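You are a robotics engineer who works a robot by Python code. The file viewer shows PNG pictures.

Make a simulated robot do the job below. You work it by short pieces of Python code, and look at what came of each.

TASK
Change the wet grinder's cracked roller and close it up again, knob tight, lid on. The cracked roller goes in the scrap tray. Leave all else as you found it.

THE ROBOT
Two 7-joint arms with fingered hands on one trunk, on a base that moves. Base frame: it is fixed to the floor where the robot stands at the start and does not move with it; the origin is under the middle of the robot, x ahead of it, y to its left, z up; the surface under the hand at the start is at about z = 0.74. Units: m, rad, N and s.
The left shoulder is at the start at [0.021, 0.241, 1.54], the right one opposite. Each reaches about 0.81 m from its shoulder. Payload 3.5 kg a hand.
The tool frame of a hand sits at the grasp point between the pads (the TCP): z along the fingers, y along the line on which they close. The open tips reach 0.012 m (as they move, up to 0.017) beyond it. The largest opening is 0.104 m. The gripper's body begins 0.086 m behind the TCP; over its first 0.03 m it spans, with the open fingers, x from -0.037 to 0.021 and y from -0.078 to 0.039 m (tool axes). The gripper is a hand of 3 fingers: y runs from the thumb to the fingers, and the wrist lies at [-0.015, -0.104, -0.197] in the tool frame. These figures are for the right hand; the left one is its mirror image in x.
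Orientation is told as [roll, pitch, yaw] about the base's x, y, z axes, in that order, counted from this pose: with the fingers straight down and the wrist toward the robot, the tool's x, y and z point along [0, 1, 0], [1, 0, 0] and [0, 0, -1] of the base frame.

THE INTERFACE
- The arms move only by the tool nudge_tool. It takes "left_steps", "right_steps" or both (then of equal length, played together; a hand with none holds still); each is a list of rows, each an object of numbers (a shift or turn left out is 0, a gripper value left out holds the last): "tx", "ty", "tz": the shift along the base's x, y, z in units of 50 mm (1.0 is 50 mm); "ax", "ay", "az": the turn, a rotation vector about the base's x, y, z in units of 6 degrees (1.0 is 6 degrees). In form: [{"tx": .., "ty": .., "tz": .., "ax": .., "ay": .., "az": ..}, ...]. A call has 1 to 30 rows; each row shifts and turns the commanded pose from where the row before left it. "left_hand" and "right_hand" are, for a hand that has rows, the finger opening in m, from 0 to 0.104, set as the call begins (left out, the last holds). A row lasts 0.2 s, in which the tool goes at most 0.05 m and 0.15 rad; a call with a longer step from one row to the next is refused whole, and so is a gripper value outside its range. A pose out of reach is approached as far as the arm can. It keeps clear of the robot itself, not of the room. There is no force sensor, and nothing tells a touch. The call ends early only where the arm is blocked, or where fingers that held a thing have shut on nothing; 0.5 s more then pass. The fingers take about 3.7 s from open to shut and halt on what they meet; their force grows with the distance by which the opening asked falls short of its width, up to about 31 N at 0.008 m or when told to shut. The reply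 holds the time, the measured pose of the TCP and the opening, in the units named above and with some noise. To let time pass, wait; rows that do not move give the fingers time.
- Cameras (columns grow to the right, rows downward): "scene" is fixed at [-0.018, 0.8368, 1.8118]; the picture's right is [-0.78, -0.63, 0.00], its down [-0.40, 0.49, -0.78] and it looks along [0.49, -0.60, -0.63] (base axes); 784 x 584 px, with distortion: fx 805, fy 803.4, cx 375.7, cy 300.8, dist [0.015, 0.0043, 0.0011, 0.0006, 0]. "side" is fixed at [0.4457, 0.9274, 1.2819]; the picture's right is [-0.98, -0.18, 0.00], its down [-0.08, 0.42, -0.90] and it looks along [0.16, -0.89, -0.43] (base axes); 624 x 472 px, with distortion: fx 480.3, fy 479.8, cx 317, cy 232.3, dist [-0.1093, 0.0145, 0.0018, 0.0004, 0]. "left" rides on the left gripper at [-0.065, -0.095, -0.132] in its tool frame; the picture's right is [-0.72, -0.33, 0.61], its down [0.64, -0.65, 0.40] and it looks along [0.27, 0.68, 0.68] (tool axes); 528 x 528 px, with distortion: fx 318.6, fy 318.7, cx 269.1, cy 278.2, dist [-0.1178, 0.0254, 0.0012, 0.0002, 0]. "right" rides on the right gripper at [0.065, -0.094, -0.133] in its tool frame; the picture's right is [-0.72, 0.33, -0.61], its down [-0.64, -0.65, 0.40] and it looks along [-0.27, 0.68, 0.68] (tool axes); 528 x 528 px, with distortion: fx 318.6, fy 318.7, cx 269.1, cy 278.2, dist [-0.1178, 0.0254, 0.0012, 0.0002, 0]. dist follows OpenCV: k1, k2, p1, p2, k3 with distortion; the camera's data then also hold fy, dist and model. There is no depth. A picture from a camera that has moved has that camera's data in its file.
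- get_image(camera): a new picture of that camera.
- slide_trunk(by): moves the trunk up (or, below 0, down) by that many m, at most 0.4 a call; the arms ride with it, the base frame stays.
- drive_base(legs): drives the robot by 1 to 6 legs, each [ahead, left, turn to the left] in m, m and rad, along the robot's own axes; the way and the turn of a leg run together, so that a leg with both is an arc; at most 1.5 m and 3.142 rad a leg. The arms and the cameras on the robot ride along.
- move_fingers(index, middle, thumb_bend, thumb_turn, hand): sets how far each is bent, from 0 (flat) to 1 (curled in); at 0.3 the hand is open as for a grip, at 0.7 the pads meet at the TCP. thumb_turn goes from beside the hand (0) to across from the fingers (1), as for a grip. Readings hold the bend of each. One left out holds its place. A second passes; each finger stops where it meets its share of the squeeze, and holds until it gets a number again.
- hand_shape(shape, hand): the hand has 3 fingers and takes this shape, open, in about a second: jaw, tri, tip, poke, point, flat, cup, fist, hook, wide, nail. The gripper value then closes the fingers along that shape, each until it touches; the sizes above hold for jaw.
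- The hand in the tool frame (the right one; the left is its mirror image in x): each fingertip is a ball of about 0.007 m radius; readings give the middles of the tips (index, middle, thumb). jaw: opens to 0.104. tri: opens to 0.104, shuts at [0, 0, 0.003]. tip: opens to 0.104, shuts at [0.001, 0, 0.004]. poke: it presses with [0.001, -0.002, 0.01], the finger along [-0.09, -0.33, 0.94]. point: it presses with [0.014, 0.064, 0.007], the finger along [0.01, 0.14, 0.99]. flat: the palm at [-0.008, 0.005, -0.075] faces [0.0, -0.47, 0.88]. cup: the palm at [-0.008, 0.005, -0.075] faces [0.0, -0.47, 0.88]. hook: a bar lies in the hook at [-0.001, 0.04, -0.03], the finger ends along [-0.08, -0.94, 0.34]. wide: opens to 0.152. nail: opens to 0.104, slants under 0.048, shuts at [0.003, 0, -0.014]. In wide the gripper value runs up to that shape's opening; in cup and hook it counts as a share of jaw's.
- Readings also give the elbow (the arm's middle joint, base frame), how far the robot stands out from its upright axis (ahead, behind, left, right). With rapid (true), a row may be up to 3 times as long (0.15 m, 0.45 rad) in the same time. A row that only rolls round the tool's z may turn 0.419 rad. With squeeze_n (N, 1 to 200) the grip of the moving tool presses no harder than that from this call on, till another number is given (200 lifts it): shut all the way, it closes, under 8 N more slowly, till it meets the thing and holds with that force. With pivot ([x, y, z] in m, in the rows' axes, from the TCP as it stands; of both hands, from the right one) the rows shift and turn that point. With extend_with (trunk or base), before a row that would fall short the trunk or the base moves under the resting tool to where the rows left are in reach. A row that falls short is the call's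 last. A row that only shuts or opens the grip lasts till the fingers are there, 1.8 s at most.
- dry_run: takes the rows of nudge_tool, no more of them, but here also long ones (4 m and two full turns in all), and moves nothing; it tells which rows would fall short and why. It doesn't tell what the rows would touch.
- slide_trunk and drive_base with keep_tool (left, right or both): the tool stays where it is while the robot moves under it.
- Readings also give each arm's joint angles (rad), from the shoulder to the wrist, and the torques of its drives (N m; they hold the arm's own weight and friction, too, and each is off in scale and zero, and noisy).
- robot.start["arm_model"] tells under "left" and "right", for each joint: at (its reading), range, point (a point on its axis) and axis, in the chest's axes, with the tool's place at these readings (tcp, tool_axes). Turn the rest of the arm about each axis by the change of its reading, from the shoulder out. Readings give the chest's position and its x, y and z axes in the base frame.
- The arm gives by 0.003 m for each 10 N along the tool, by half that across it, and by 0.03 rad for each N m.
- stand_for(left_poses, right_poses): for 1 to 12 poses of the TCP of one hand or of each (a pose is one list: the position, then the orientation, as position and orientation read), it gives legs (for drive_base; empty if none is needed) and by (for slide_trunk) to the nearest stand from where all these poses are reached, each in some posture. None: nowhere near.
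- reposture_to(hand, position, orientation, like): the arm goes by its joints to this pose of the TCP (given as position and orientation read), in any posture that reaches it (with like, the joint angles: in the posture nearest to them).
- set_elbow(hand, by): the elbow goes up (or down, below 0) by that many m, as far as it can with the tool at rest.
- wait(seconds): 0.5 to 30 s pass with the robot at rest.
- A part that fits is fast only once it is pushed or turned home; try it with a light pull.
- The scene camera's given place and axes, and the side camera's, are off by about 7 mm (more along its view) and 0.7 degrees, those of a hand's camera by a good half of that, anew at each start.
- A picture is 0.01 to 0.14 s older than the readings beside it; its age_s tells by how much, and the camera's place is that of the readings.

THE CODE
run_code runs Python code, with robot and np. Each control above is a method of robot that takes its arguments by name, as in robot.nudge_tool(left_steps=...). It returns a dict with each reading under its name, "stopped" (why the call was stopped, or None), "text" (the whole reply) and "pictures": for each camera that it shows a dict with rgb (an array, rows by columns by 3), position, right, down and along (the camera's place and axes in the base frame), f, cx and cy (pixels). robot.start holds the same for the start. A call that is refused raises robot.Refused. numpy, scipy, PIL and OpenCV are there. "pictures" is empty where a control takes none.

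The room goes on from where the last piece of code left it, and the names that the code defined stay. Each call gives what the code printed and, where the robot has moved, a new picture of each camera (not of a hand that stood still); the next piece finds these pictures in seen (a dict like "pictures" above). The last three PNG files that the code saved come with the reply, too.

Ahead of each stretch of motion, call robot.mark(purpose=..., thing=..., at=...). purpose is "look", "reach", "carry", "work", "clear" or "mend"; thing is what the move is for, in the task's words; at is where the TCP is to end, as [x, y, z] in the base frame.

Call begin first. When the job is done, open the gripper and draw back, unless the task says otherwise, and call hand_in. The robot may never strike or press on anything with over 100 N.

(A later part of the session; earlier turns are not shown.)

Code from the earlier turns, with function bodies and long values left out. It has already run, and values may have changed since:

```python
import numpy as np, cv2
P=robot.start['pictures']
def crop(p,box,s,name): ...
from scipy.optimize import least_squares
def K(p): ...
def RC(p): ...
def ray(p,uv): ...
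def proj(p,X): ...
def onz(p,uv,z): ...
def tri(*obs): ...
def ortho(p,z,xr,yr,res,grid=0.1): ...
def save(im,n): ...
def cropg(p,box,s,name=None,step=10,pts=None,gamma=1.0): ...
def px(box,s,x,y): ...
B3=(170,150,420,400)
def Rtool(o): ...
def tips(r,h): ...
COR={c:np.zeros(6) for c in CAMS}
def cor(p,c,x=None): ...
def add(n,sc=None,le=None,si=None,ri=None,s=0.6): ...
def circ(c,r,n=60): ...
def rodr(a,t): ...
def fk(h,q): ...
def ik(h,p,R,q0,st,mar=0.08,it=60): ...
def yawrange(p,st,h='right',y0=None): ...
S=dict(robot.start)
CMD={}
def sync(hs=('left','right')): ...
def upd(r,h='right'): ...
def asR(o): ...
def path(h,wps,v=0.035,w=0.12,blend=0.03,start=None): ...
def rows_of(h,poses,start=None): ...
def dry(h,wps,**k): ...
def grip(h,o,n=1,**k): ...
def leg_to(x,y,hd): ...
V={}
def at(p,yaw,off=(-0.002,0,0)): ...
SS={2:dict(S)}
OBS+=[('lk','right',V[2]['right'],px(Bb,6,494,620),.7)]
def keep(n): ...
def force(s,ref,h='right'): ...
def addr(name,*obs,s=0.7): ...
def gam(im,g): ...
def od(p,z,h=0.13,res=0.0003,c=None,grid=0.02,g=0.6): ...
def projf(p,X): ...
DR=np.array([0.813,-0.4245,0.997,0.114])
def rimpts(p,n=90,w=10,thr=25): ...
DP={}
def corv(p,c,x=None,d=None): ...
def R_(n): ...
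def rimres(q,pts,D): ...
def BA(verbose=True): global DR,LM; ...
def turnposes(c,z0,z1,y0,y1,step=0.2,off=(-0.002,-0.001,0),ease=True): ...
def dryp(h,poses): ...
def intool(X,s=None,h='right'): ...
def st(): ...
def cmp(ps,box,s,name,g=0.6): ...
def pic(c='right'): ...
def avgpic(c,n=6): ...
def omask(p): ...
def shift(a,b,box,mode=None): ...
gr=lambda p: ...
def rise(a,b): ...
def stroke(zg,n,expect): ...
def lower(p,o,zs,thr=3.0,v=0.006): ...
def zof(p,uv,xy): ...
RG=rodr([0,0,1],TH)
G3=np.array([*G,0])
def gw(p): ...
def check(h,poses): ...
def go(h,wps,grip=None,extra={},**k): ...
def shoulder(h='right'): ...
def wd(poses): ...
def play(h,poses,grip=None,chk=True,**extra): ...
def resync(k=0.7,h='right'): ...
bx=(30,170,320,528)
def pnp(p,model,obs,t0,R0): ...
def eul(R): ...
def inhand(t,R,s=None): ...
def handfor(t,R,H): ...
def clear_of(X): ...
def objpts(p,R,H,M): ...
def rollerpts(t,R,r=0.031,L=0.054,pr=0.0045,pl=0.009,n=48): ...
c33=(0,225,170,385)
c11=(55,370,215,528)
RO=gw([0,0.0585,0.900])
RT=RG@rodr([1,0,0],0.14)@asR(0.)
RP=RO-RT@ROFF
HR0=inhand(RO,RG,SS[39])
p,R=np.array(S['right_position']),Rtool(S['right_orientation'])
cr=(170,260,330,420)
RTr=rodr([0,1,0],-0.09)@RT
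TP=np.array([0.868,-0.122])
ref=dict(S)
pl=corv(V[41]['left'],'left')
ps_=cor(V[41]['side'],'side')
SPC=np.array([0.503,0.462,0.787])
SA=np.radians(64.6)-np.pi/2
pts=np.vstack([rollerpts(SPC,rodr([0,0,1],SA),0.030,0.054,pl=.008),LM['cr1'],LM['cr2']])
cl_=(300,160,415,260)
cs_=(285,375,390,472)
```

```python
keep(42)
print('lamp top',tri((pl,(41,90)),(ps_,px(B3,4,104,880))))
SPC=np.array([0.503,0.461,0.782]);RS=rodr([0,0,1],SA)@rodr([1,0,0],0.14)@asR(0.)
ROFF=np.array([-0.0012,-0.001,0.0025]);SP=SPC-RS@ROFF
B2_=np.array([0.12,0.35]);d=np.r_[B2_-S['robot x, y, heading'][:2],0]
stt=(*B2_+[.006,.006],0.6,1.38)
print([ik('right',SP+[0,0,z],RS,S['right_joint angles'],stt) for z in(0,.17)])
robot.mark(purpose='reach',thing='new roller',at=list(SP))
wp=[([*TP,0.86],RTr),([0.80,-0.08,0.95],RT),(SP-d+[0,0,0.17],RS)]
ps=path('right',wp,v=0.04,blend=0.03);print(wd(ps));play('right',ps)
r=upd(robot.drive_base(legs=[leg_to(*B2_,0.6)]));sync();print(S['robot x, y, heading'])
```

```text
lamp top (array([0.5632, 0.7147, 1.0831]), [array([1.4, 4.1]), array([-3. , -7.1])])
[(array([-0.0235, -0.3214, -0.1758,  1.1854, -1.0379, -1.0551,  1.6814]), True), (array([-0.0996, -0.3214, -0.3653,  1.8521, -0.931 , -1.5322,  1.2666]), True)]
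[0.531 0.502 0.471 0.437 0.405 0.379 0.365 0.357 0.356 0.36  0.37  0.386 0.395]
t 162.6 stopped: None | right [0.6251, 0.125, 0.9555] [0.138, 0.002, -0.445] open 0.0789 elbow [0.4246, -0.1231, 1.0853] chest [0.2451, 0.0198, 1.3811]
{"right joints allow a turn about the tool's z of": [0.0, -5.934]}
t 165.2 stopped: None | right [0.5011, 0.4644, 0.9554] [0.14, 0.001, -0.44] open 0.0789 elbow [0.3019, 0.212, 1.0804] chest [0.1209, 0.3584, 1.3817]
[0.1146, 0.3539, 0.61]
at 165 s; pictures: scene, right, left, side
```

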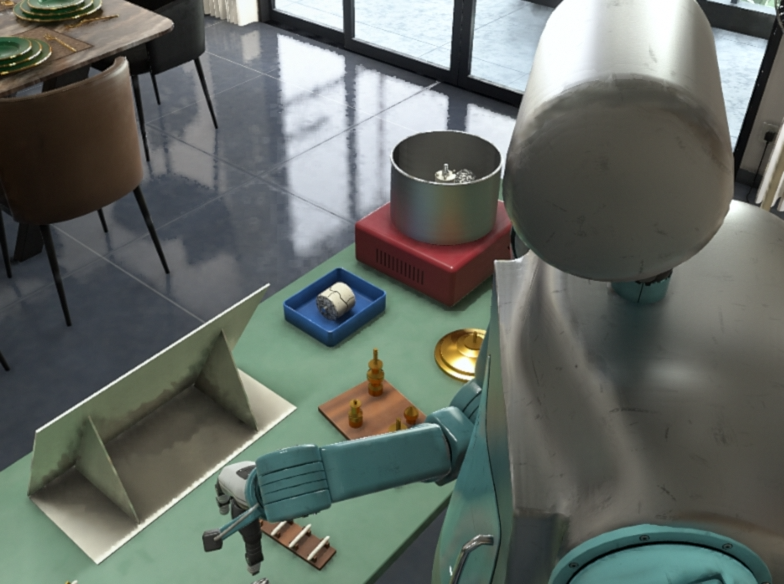

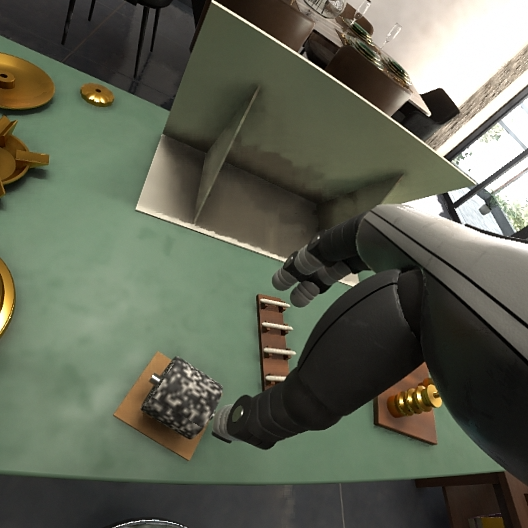

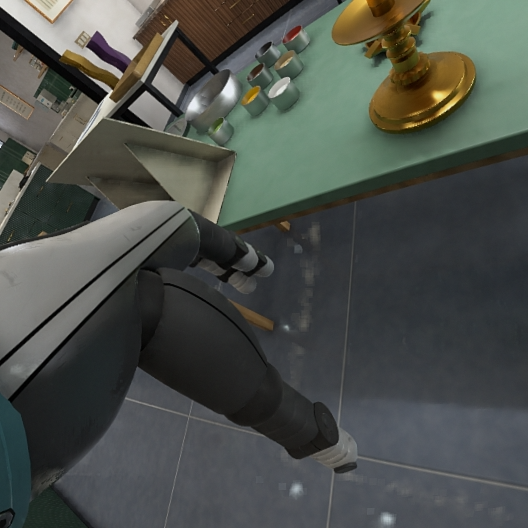

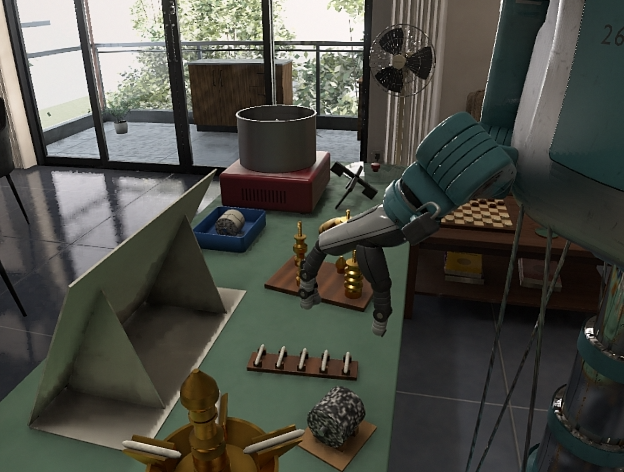

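```python
keep(43)
dryp('right',[(SP+[0,0,0.06],RS),(SP,RS),(SP+[0,0,0.15],RS)])
go('right',[(SP+[0,0,0.055],RS)],v=0.03)
V[44]={c:avgpic(c,3) for c in('right','side')};SS[44]=dict(S)
pts=np.vstack([rollerpts(SPC,rodr([0,0,1],SA),0.030,0.054,pl=.008),LM['cr1'],LM['cr2']])
cropg(R_(43),(105,345,235,470),8,'a.png',20,pts,gamma=0.7)
c44=(130,295,300,465);cropg(R_(44),c44,6.5,'b.png',20,pts,gamma=0.7);
```

```text
3 every row is in reach

t 166.8 stopped: None | right [0.5024, 0.462, 0.8372] [0.14, 0.001, -0.44] open 0.0789 elbow [0.3061, 0.2031, 1.0822] chest [0.1211, 0.3582, 1.3814]
{"right joints allow a turn about the tool's z of": [0.175, -6.283]}
at 167 s; pictures: scene, right, side, a.png, b.png
```

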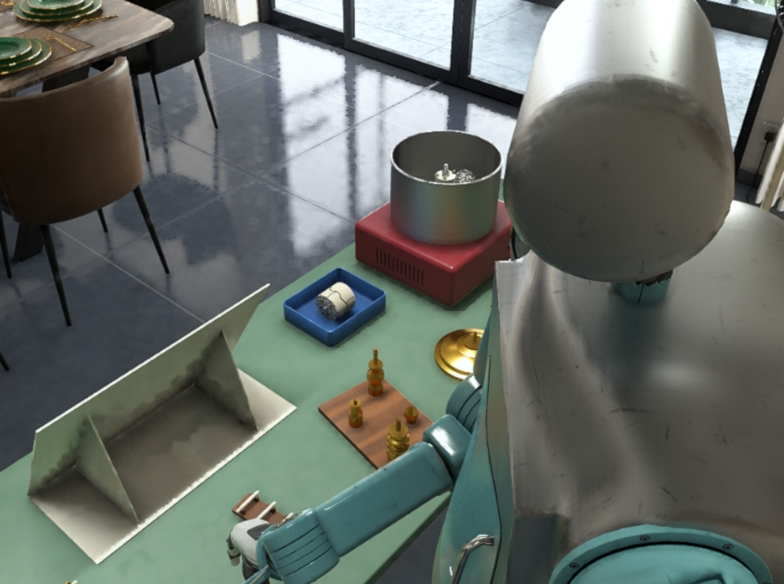

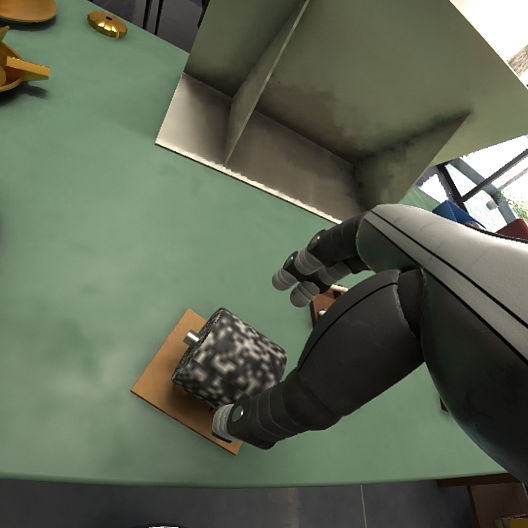

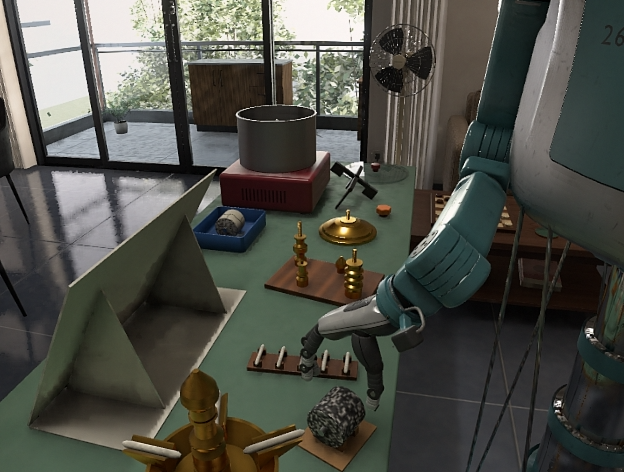

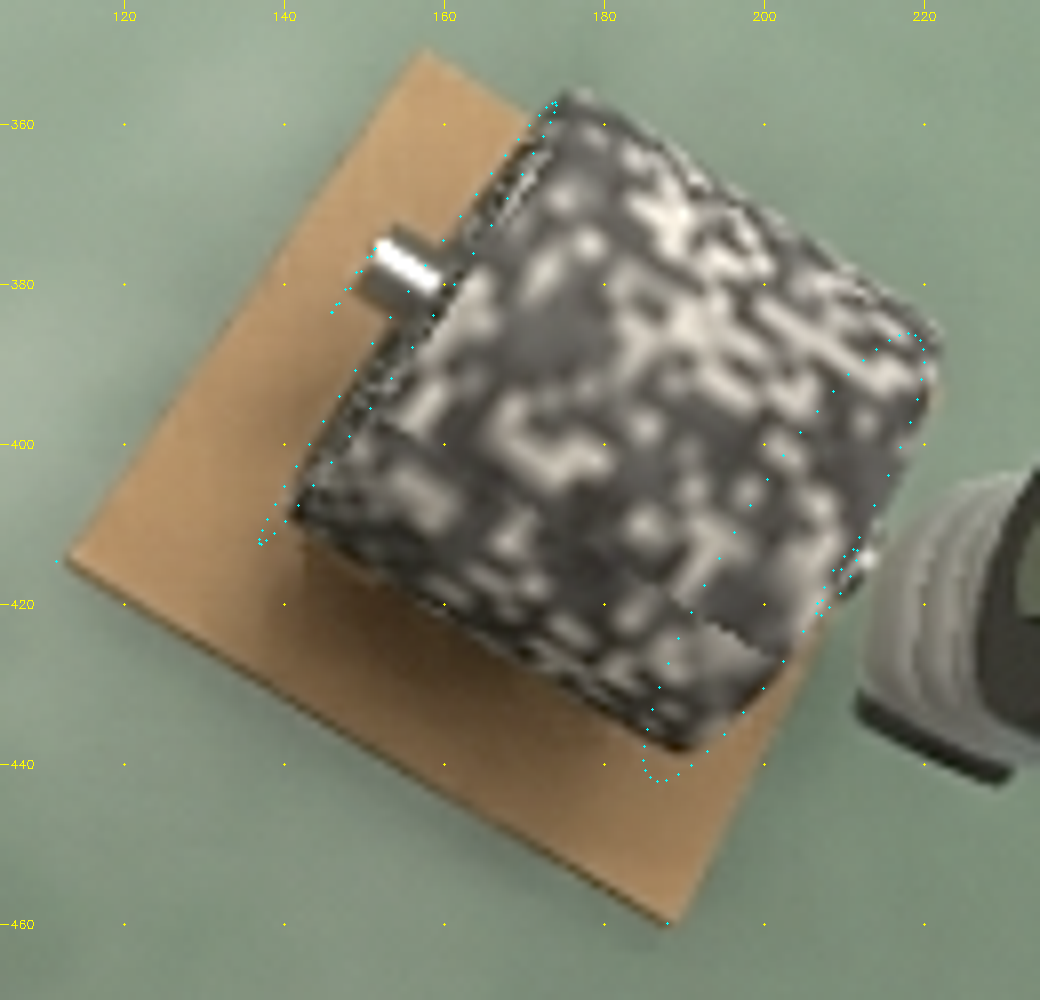

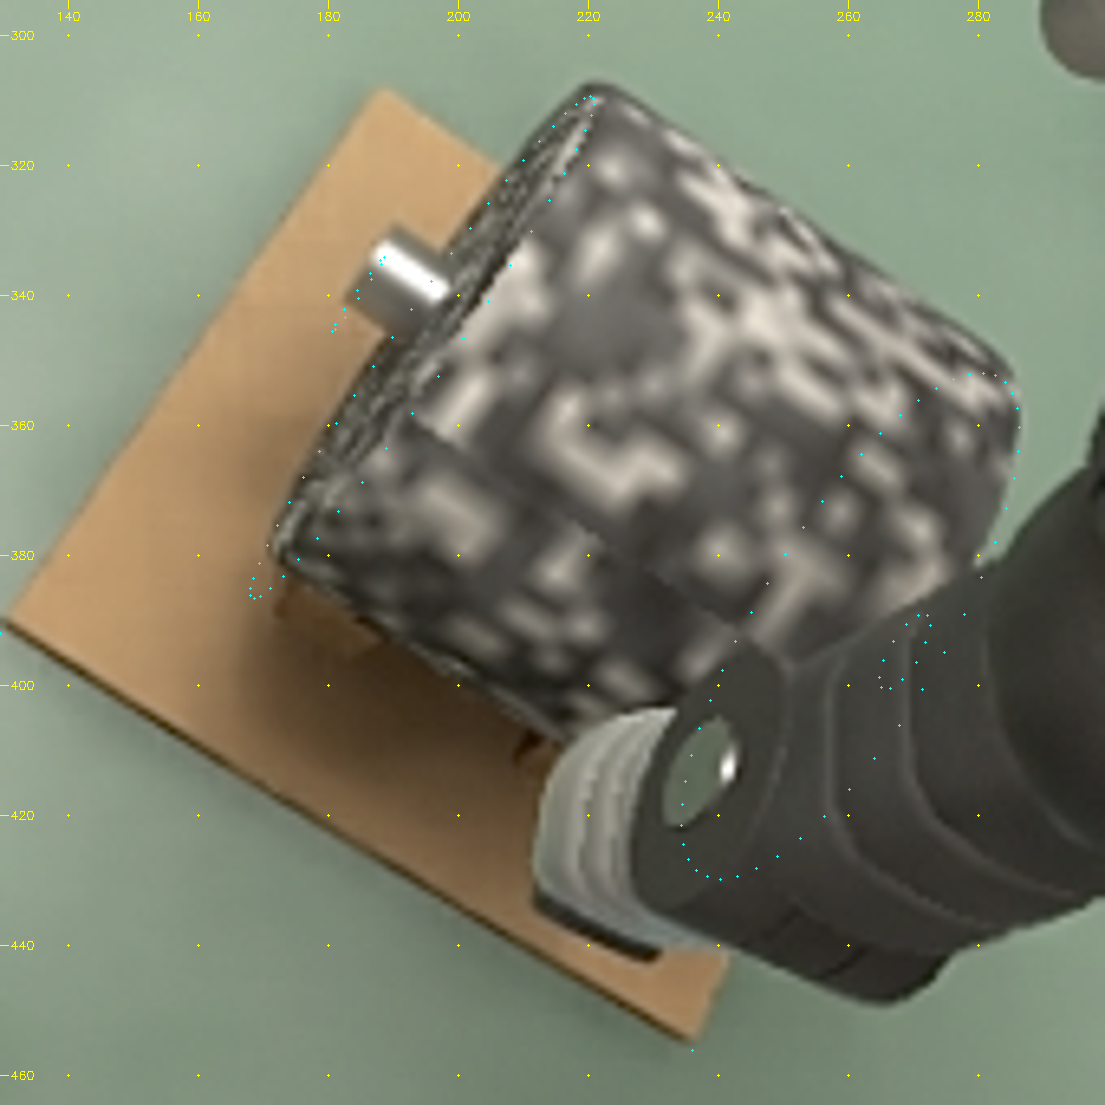

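```python
c43=(105,345)
addr('spP',(43,c43,8,373,258),(44,c44,6.5,369,260));OBS.append(('spP','side',P['side'],px(cs_,9,327,523),.7))
addr('cr1',(43,c43,8,671,924),(44,c44,6.5,694,1038));addr('cr2',(43,c43,8,67,556),(44,c44,6.5,4,618))
addr('cr3',(43,c43,8,425,47),(44,c44,6.5,382,85))
OBS+=[('cr1','left',V[41]['left'],px(cl_,9,689,787),.7),('cr2','left',V[41]['left'],px(cl_,9,174,680),.7)]
BA(False)
for k in('spP','cr1','cr2','cr3'):print(k,LM[k])
ax=LM['cr2']-LM['cr1'];print(np.degrees(np.arctan2(ax[1],ax[0])))
Pm=onz(corv(V[41]['left'],'left'),px(cl_,9,646,370),LM['spP'][2]);ax2=LM['spP']-Pm;print(Pm,np.linalg.norm(ax2),np.degrees(np.arctan2(ax2[1],ax2[0])),(Pm+LM['spP'])/2)
print(DP[id(V[43]['right'])],DP[id(V[44]['right'])],COR['right'],DR)
```

```text
spP [0.5221 0.4909 0.7796]
cr1 [0.4514 0.4354 0.7428]
cr2 [0.4902 0.5165 0.7437]
cr3 [0.5641 0.4804 0.7395]
64.43266564323316
[0.4912 0.4256 0.7796] 0.07224837579020933 64.61629409476375 [0.5067 0.4582 0.7796]
[ 0.0007 -0.0005  0.0014  0.0001  0.0002  0.0001] [-0.0003  0.0013 -0.0008 -0.0004 -0.0002 -0.0002] [ 0.0006  0.0036  0.002  -0.002  -0.0004 -0.003 ] [ 0.811  -0.4232  0.998   0.1138]
at 167 s; pictures: none, as the robot has not moved
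```

```python
SPC=np.array([0.507,0.459,0.7796]);SP=SPC-RS@ROFF;resync(0.5)
go('right',[(SP+[0,0,0.035],RS),(SP,RS)],v=0.017,blend=0.01);print(intool(SPC))
V[45]={'right':avgpic('right',3)};SS[45]=dict(S)
grip('right',0.0,squeeze_n=25);print(S['right_fingertips'],intool(SPC),force(S,SS[45]))
V[46]={'right':avgpic('right',3)};SS[46]=dict(S)
robot.mark(purpose='carry',thing='new roller',at=list(RP))
go('right',[(SP+[0,0,0.05],RS)],v=0.012);print(force(S,SS[46]))
V[47]={c:avgpic(c,3) for c in('right','side')};SS[47]=dict(S)
cmp([V[40]['right'],V[45]['right'],V[47]['right']],(180,265,325,400),4,'a.png')
```

```text
t 168.2 stopped: None | right [0.5097, 0.459, 0.7846] [0.14, 0.001, -0.44] open 0.0789 elbow [0.3169, 0.223, 1.0857] chest [0.1211, 0.3582, 1.3814]
{"right joints allow a turn about the tool's z of": [0.175, -3.491]}
[-0.0018 -0.0024  0.0048]
t 170.2 stopped: None | right [0.5094, 0.459, 0.7851] [0.142, 0.003, -0.44] open 0.0496 elbow [0.3143, 0.2199, 1.0829] chest [0.1209, 0.3583, 1.3814]
[[0.0062, 0.0329, 0.0032], [-0.0112, 0.0333, 0.0034], [0.0002, -0.035, 0.003]] [-0.0018 -0.0022  0.0053] [-1.9  1.2  2.6]
t 171.8 stopped: None | right [0.5095, 0.4583, 0.8343] [0.14, 0.001, -0.44] open 0.0491 elbow [0.3138, 0.2028, 1.0798] chest [0.1212, 0.3583, 1.3817]
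{"right joints allow a turn about the tool's z of": [0.175, -6.283]}
[ 1.6 -0.7 -5.2]
at 172 s; pictures: scene, right, side, a.png
```

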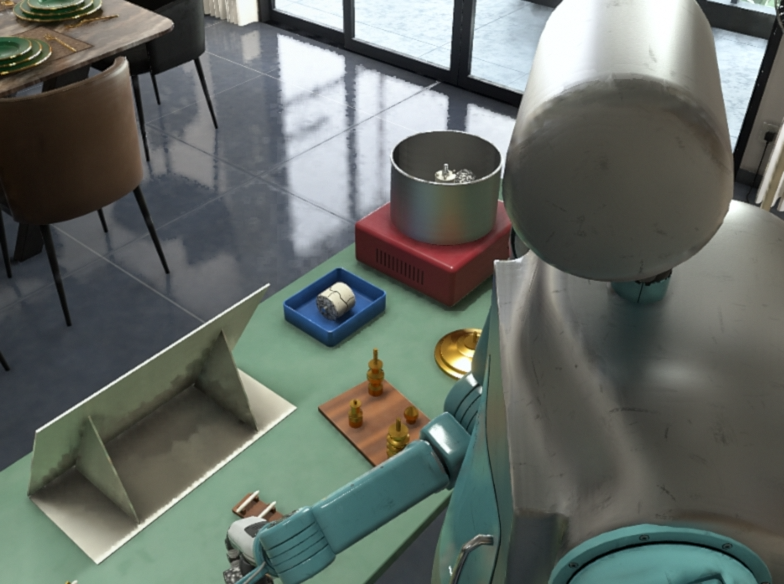

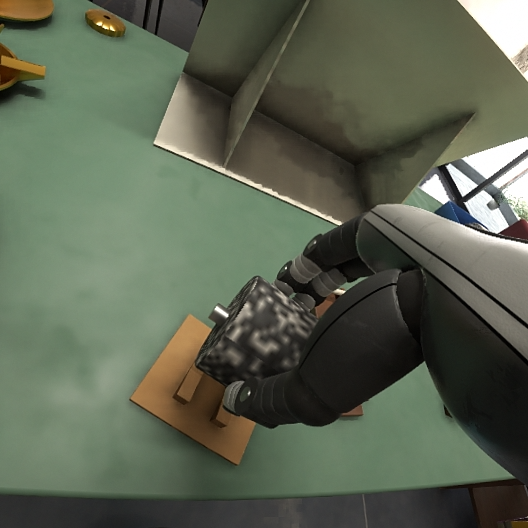

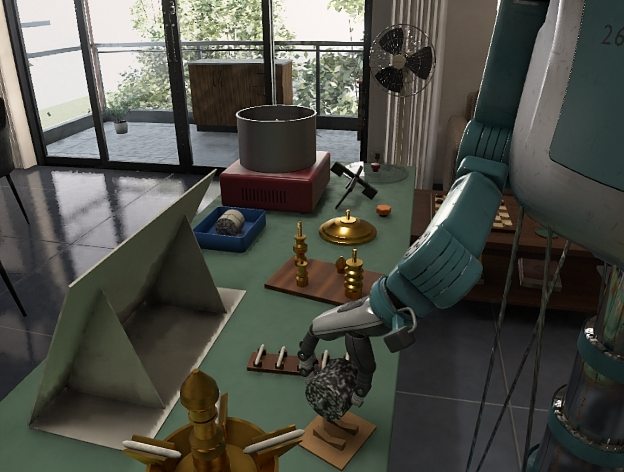

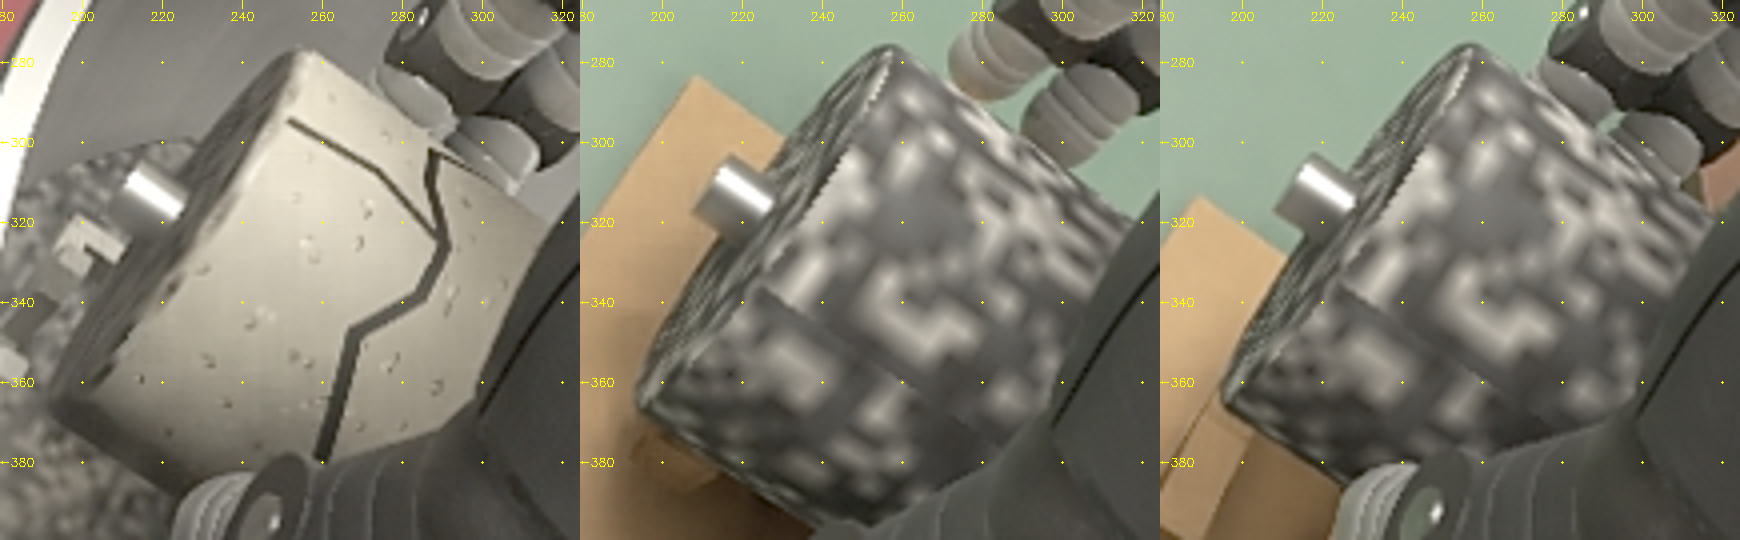

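```python
wp=[([0.52,0.44,0.92],RS),([0.665,0.23,1.075],RT)]
ps=path('right',wp,v=0.035,blend=0.04);print(wd(ps));play('right',ps)
r=upd(robot.drive_base(legs=[leg_to(0.21,-0.22,0.6)]));sync();print(S['robot x, y, heading'])
assert not r['stopped']
go('right',[(RP+[0.001,0,0.15],RT),(RP+[0.001,0,0.06],RT)],v=0.02,blend=0.015);st()
V[48]={c:avgpic(c,4) for c in('right','scene')};SS[48]=dict(S)
cmp([V[40]['right'],V[48]['right']],(155,265,325,470),4.5,'a.png')
```

```text
[0.464 0.438 0.414 0.389 0.367 0.347 0.33  0.316 0.306 0.301 0.3   0.304 0.307]
t 174.8 stopped: None | right [0.6661, 0.2307, 1.0763] [0.14, 0.0, -0.038] open 0.0485 elbow [0.3987, -0.0181, 1.1814] chest [0.1214, 0.358, 1.3821]
{"right joints allow a turn about the tool's z of": [0.698, -4.014]}
t 178.4 stopped: None | right [0.7503, -0.3384, 1.0762] [0.136, -0.001, -0.043] open 0.049 elbow [0.4817, -0.5856, 1.1808] chest [0.2066, -0.2057, 1.3815]
[0.2034, -0.2108, 0.592]
t 180.8 stopped: None | right [0.8142, -0.3655, 0.9643] [0.135, 0.002, -0.033] open 0.0484 elbow [0.4758, -0.5594, 1.159] chest [0.2064, -0.2053, 1.3815]
{"right joints allow a turn about the tool's z of": [2.618, -0.698]}
cmd [ 0.8151 -0.3641  0.9616] G in tool [-0.0541 -0.0012 -0.0317] tips [[0.0062, 0.0329, 0.0032], [-0.0126, 0.0326, 0.0041], [0.0002, -0.035, 0.003]] 
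q [-0.084, 0.744, 0.072, 1.756, 0.396, -1.079, 0.824] tq [6.85, 13.73, 5.74, 4.49, -0.26, 0.71, 0.0]
at 181 s; pictures: scene, right, left, side, a.png
```

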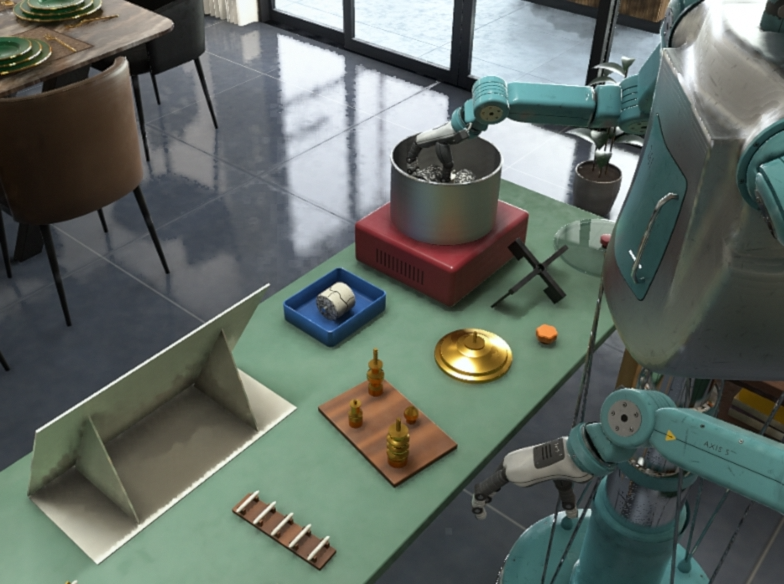

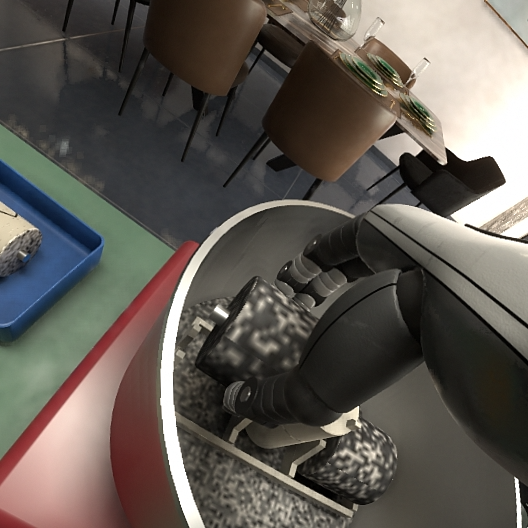

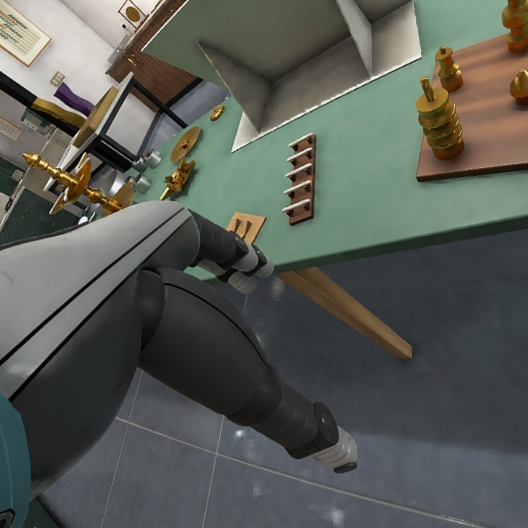

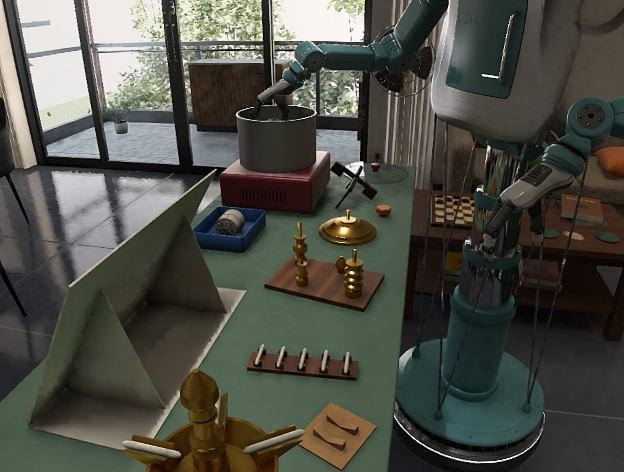

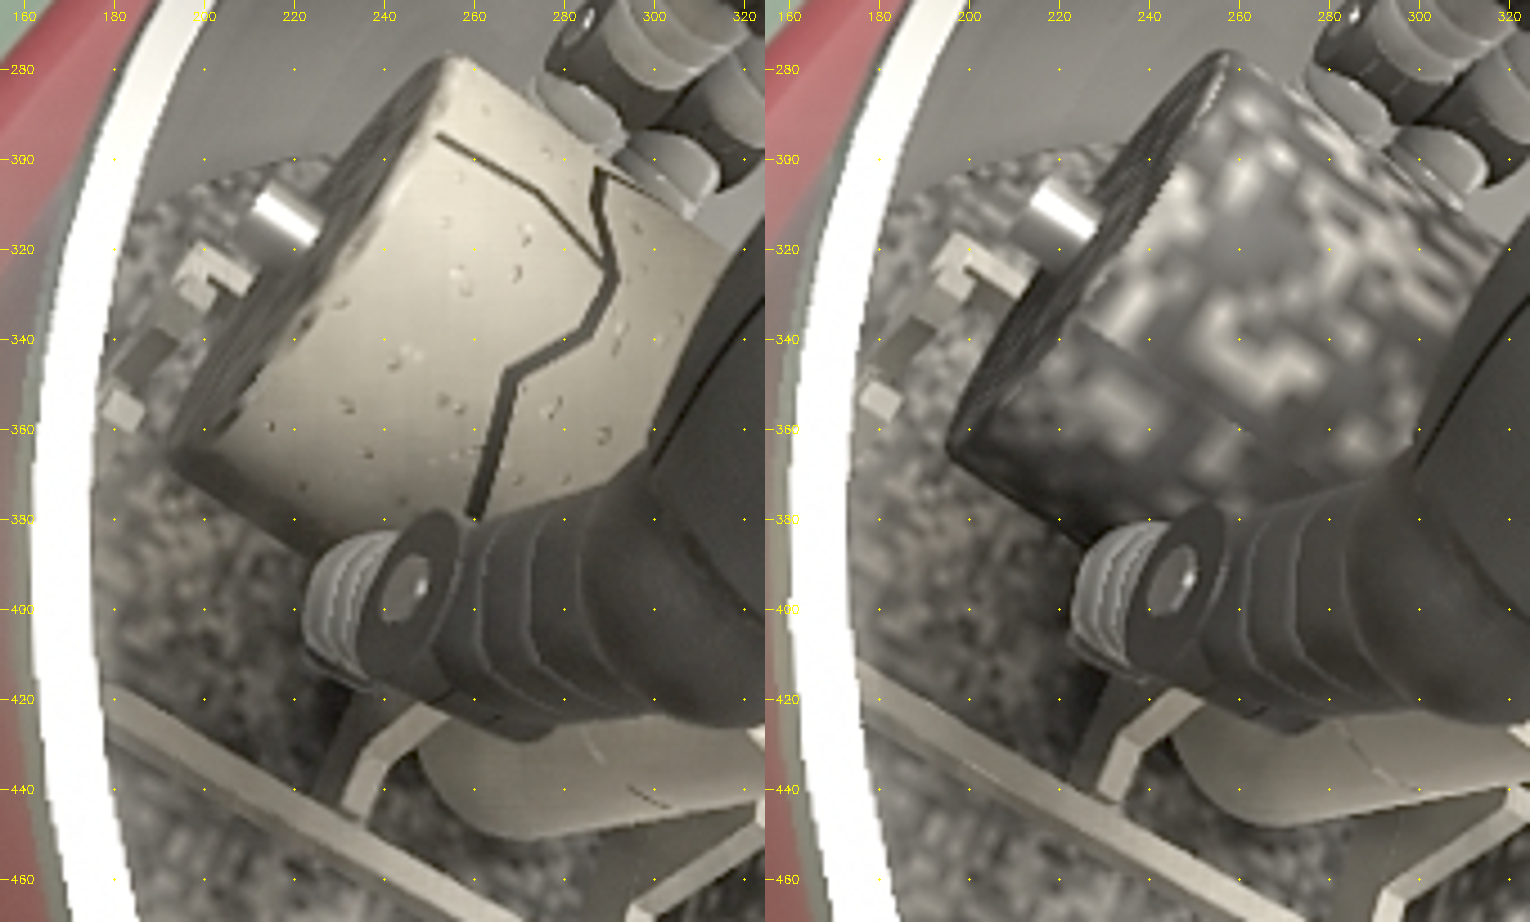

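```python
def loc(n,obs={},w=6):
    p=V[n]['right'];rp=rimpts(corv(p,'right'),w=w)
    def f(d):
        q=corv(p,'right',None,d);r=[rimres(q,rp,DR)/1.0,d[:3]/0.004,d[3:]/0.001]
        for k,uv in obs.items(): r.append((projf(q,LM[k])[0]-uv)/0.5)
        return np.concatenate(r)
    s=least_squares(f,np.zeros(6),x_scale=.001,loss='soft_l1');DP[id(p)]=s.x;print('view',n,s.x,'rim',len(rp),s.fun[:len(rp)].std().round(2),(s.fun[len(rp)+6:]*.5).round(1))
def gl(X): return (np.array(X)-G3)@RG
c=(155,265)
loc(40,{'slotA':px(c,4.5,123,411),'slotB':px(c,4.5,198,289)})
loc(48,{'slotA':px(c,4.5,879-765,401),'slotB':px(c,4.5,954-765,280)})
loc(33,{'slotA':px(c33,7,225,297),'slotB':px(c33,7,396,151),'railNR':px(bx,3.5,628,988)})
for uv,z,nm in(((172,712),.881,'outer in'),((263,765),.881,'outer in'),((462,853),.914,'outer in'),((502,876),.914,'outer in'),((140,770),.881,'outer out'),((549,115),.881,'inner in'),((600,147),.881,'inner in'),((577,73),.881,'inner out')):print(nm,gl(onz(R_(11),px(c11,7,*uv),z)))
for uv,z in(((563,958),.881),((620,893),.881),((888,567),.914)):print('inner in 33',gl(onz(R_(33),px(c33,7,*uv),z)))
for uv,z,nm in(((1095-765,793),.881,'inner in'),((885-765,421),.914,'outer in'),((900-765,399),.914,'outer in'),((960-765,299),.914,'outer in')):print(nm,'48',gl(onz(R_(48),px(c,4.5,*uv),z)))
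def camtool(n):
    q=R_(n);return np.array(q['position']),RC(q).T
def tocam(n,t,R): p,Q=camtool(n);return Q.T@(t-p),Q.T@R
def fromcam(n,H): p,Q=camtool(n);return p+Q@H[0],Q@H[1]
def ecc(a,b,box,mode=cv2.MOTION_EUCLIDEAN):
    A=gr(a)[box[1]:box[3],box[0]:box[2]].astype(np.float32);B=gr(b)[box[1]:box[3],box[0]:box[2]].astype(np.float32)
    cc,W=cv2.findTransformECC(A,B,np.eye(2,3,dtype=np.float32),mode,(3,100,1e-5),None,3);m=np.array(A.shape[::-1])/2
    return (W@np.r_[m,1]-m).round(2),W[:,:2].round(3).tolist(),round(cc,2)
print(ecc(V[45]['right'],V[48]['right'],(232,312,296,372),cv2.MOTION_AFFINE))
HN=tocam(45,SPC,rodr([0,0,1],SA));tn,Rn=fromcam(48,HN);print('roller',gl(tn),eul(RG.T@Rn))
pts=rollerpts(tn,Rn,0.0297,0.054,pl=.008,n=96)
cropg(R_(48),cr,7,'a.png',20,pts,gamma=0.5)
pts=rollerpts(*fromcam(47,HN),0.0297,0.054,pl=.008,n=96)
cropg(R_(47),cr,7,'b.png',20,pts,gamma=0.6)
cropg(cor(V[47]['side'],'side'),(285,345,385,435),10,'c.png',20,pts,gamma=0.6);
```

```text
view 40 [-0.0011 -0.     -0.0009  0.0001  0.0004 -0.0003] rim 27 0.14 [ 0.1 -0.2  0.2  0.3]
view 48 [-0.001  -0.0024 -0.003   0.0003 -0.0001 -0.0013] rim 32 0.16 [ 0.4 -0.2  0.4  0.3]
view 33 [-0.0017 -0.0014 -0.0021  0.0007 -0.0002 -0.0011] rim 42 0.17 [ 0.1  0.3  0.9  0.8 -0.2  0.1]
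outer in [0.0321 0.0878 0.881 ]
outer in [0.0229 0.0881 0.881 ]
outer in [0.0128 0.088  0.914 ]
outer in [0.009  0.0882 0.914 ]
outer out [0.0318 0.0926 0.881 ]
inner in [0.0322 0.0275 0.881 ]
inner in [0.026  0.0275 0.881 ]
inner out [0.0321 0.0225 0.881 ]
inner in 33 [-0.0316  0.0291  0.881 ]
inner in 33 [-0.023   0.0288  0.881 ]
inner in 33 [0.0086 0.0293 0.914 ]
inner in 48 [-0.0324  0.0273  0.881 ]
outer in 48 [-0.0133  0.0887  0.914 ]
outer in 48 [-0.0093  0.0885  0.914 ]
outer in 48 [0.0089 0.0887 0.914 ]
(array([-0.43, -0.64]), [[0.9980000257492065, -0.0010000000474974513], [-0.004999999888241291, 0.9850000143051147]], 0.97)
roller [0.0005 0.0564 0.9595] [-0.2 -0.1 -0.5]
at 181 s; pictures: a.png, b.png, c.png
```

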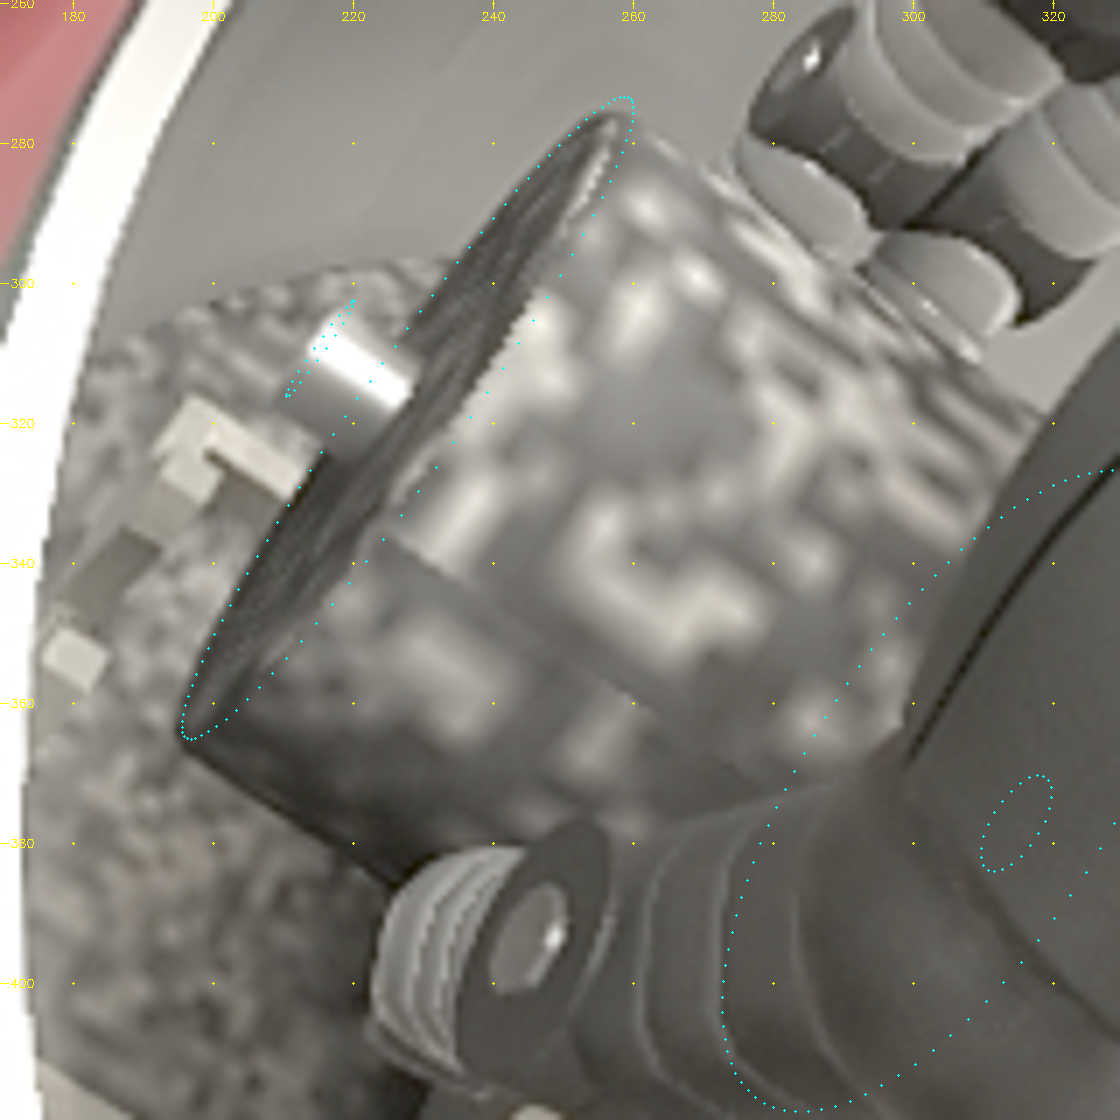

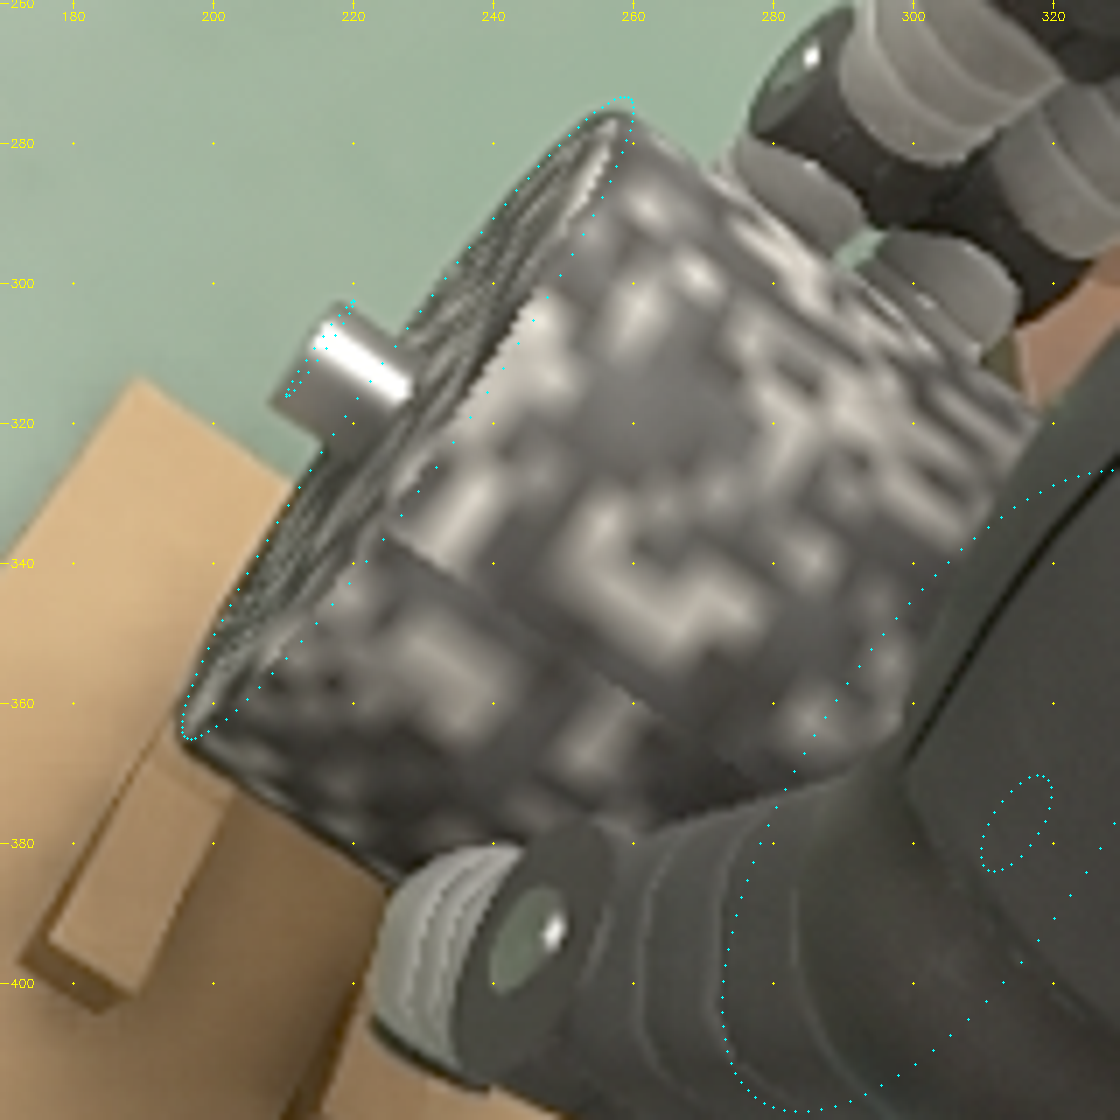

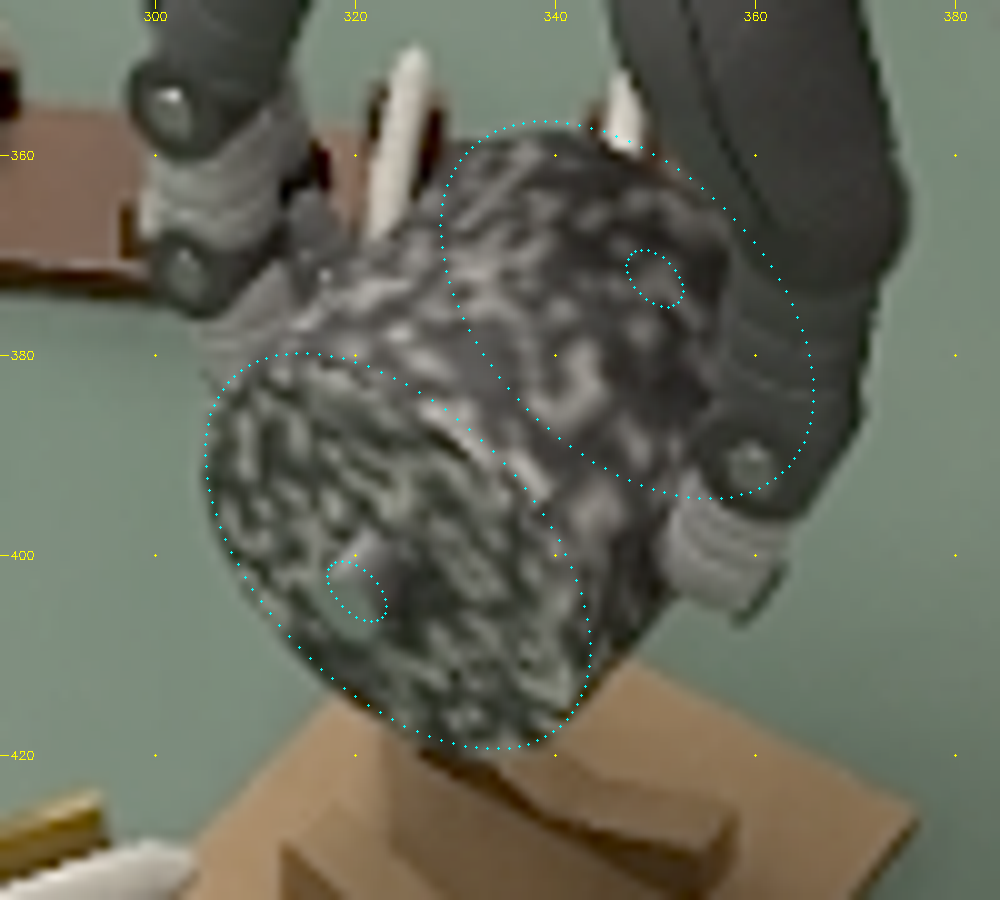

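```python
p0,R0=CMD['right'];ref=dict(S);base=p0+np.array([0.0002,0.0012,-0.959])
for z,v in((0.932,0.009),(0.908,0.007),(0.900,0.004),(0.8975,0.004)):
    go('right',[(base+[0,0,z],R0)],v=v);F=force(S,ref);print('z',z,'F',F,'roller',gl(np.array(S['right_position'])-SS[48]['right_position']+tn))
    if F[2]>4 or np.abs(F[:2]).max()>6:break
V[49]={'right':avgpic('right',3)};SS[49]=dict(S)
cmp([V[39]['right'],V[49]['right']],(230,230,480,528),3,'a.png')
print(SS[39]['right_position'])
```

```text
t 182.1 stopped: None | right [0.8144, -0.3625, 0.9395] [0.138, -0.005, -0.033] open 0.0478 elbow [0.4733, -0.5526, 1.1522] chest [0.2068, -0.2036, 1.3814]
{"right joints allow a turn about the tool's z of": [2.269, -0.698]}
z 0.932 F [-0.8  0.8  4.5] roller [0.0006 0.0594 0.9347]
[0.8158, -0.3642, 0.9037]
at 182 s; pictures: scene, right, side, a.png
```

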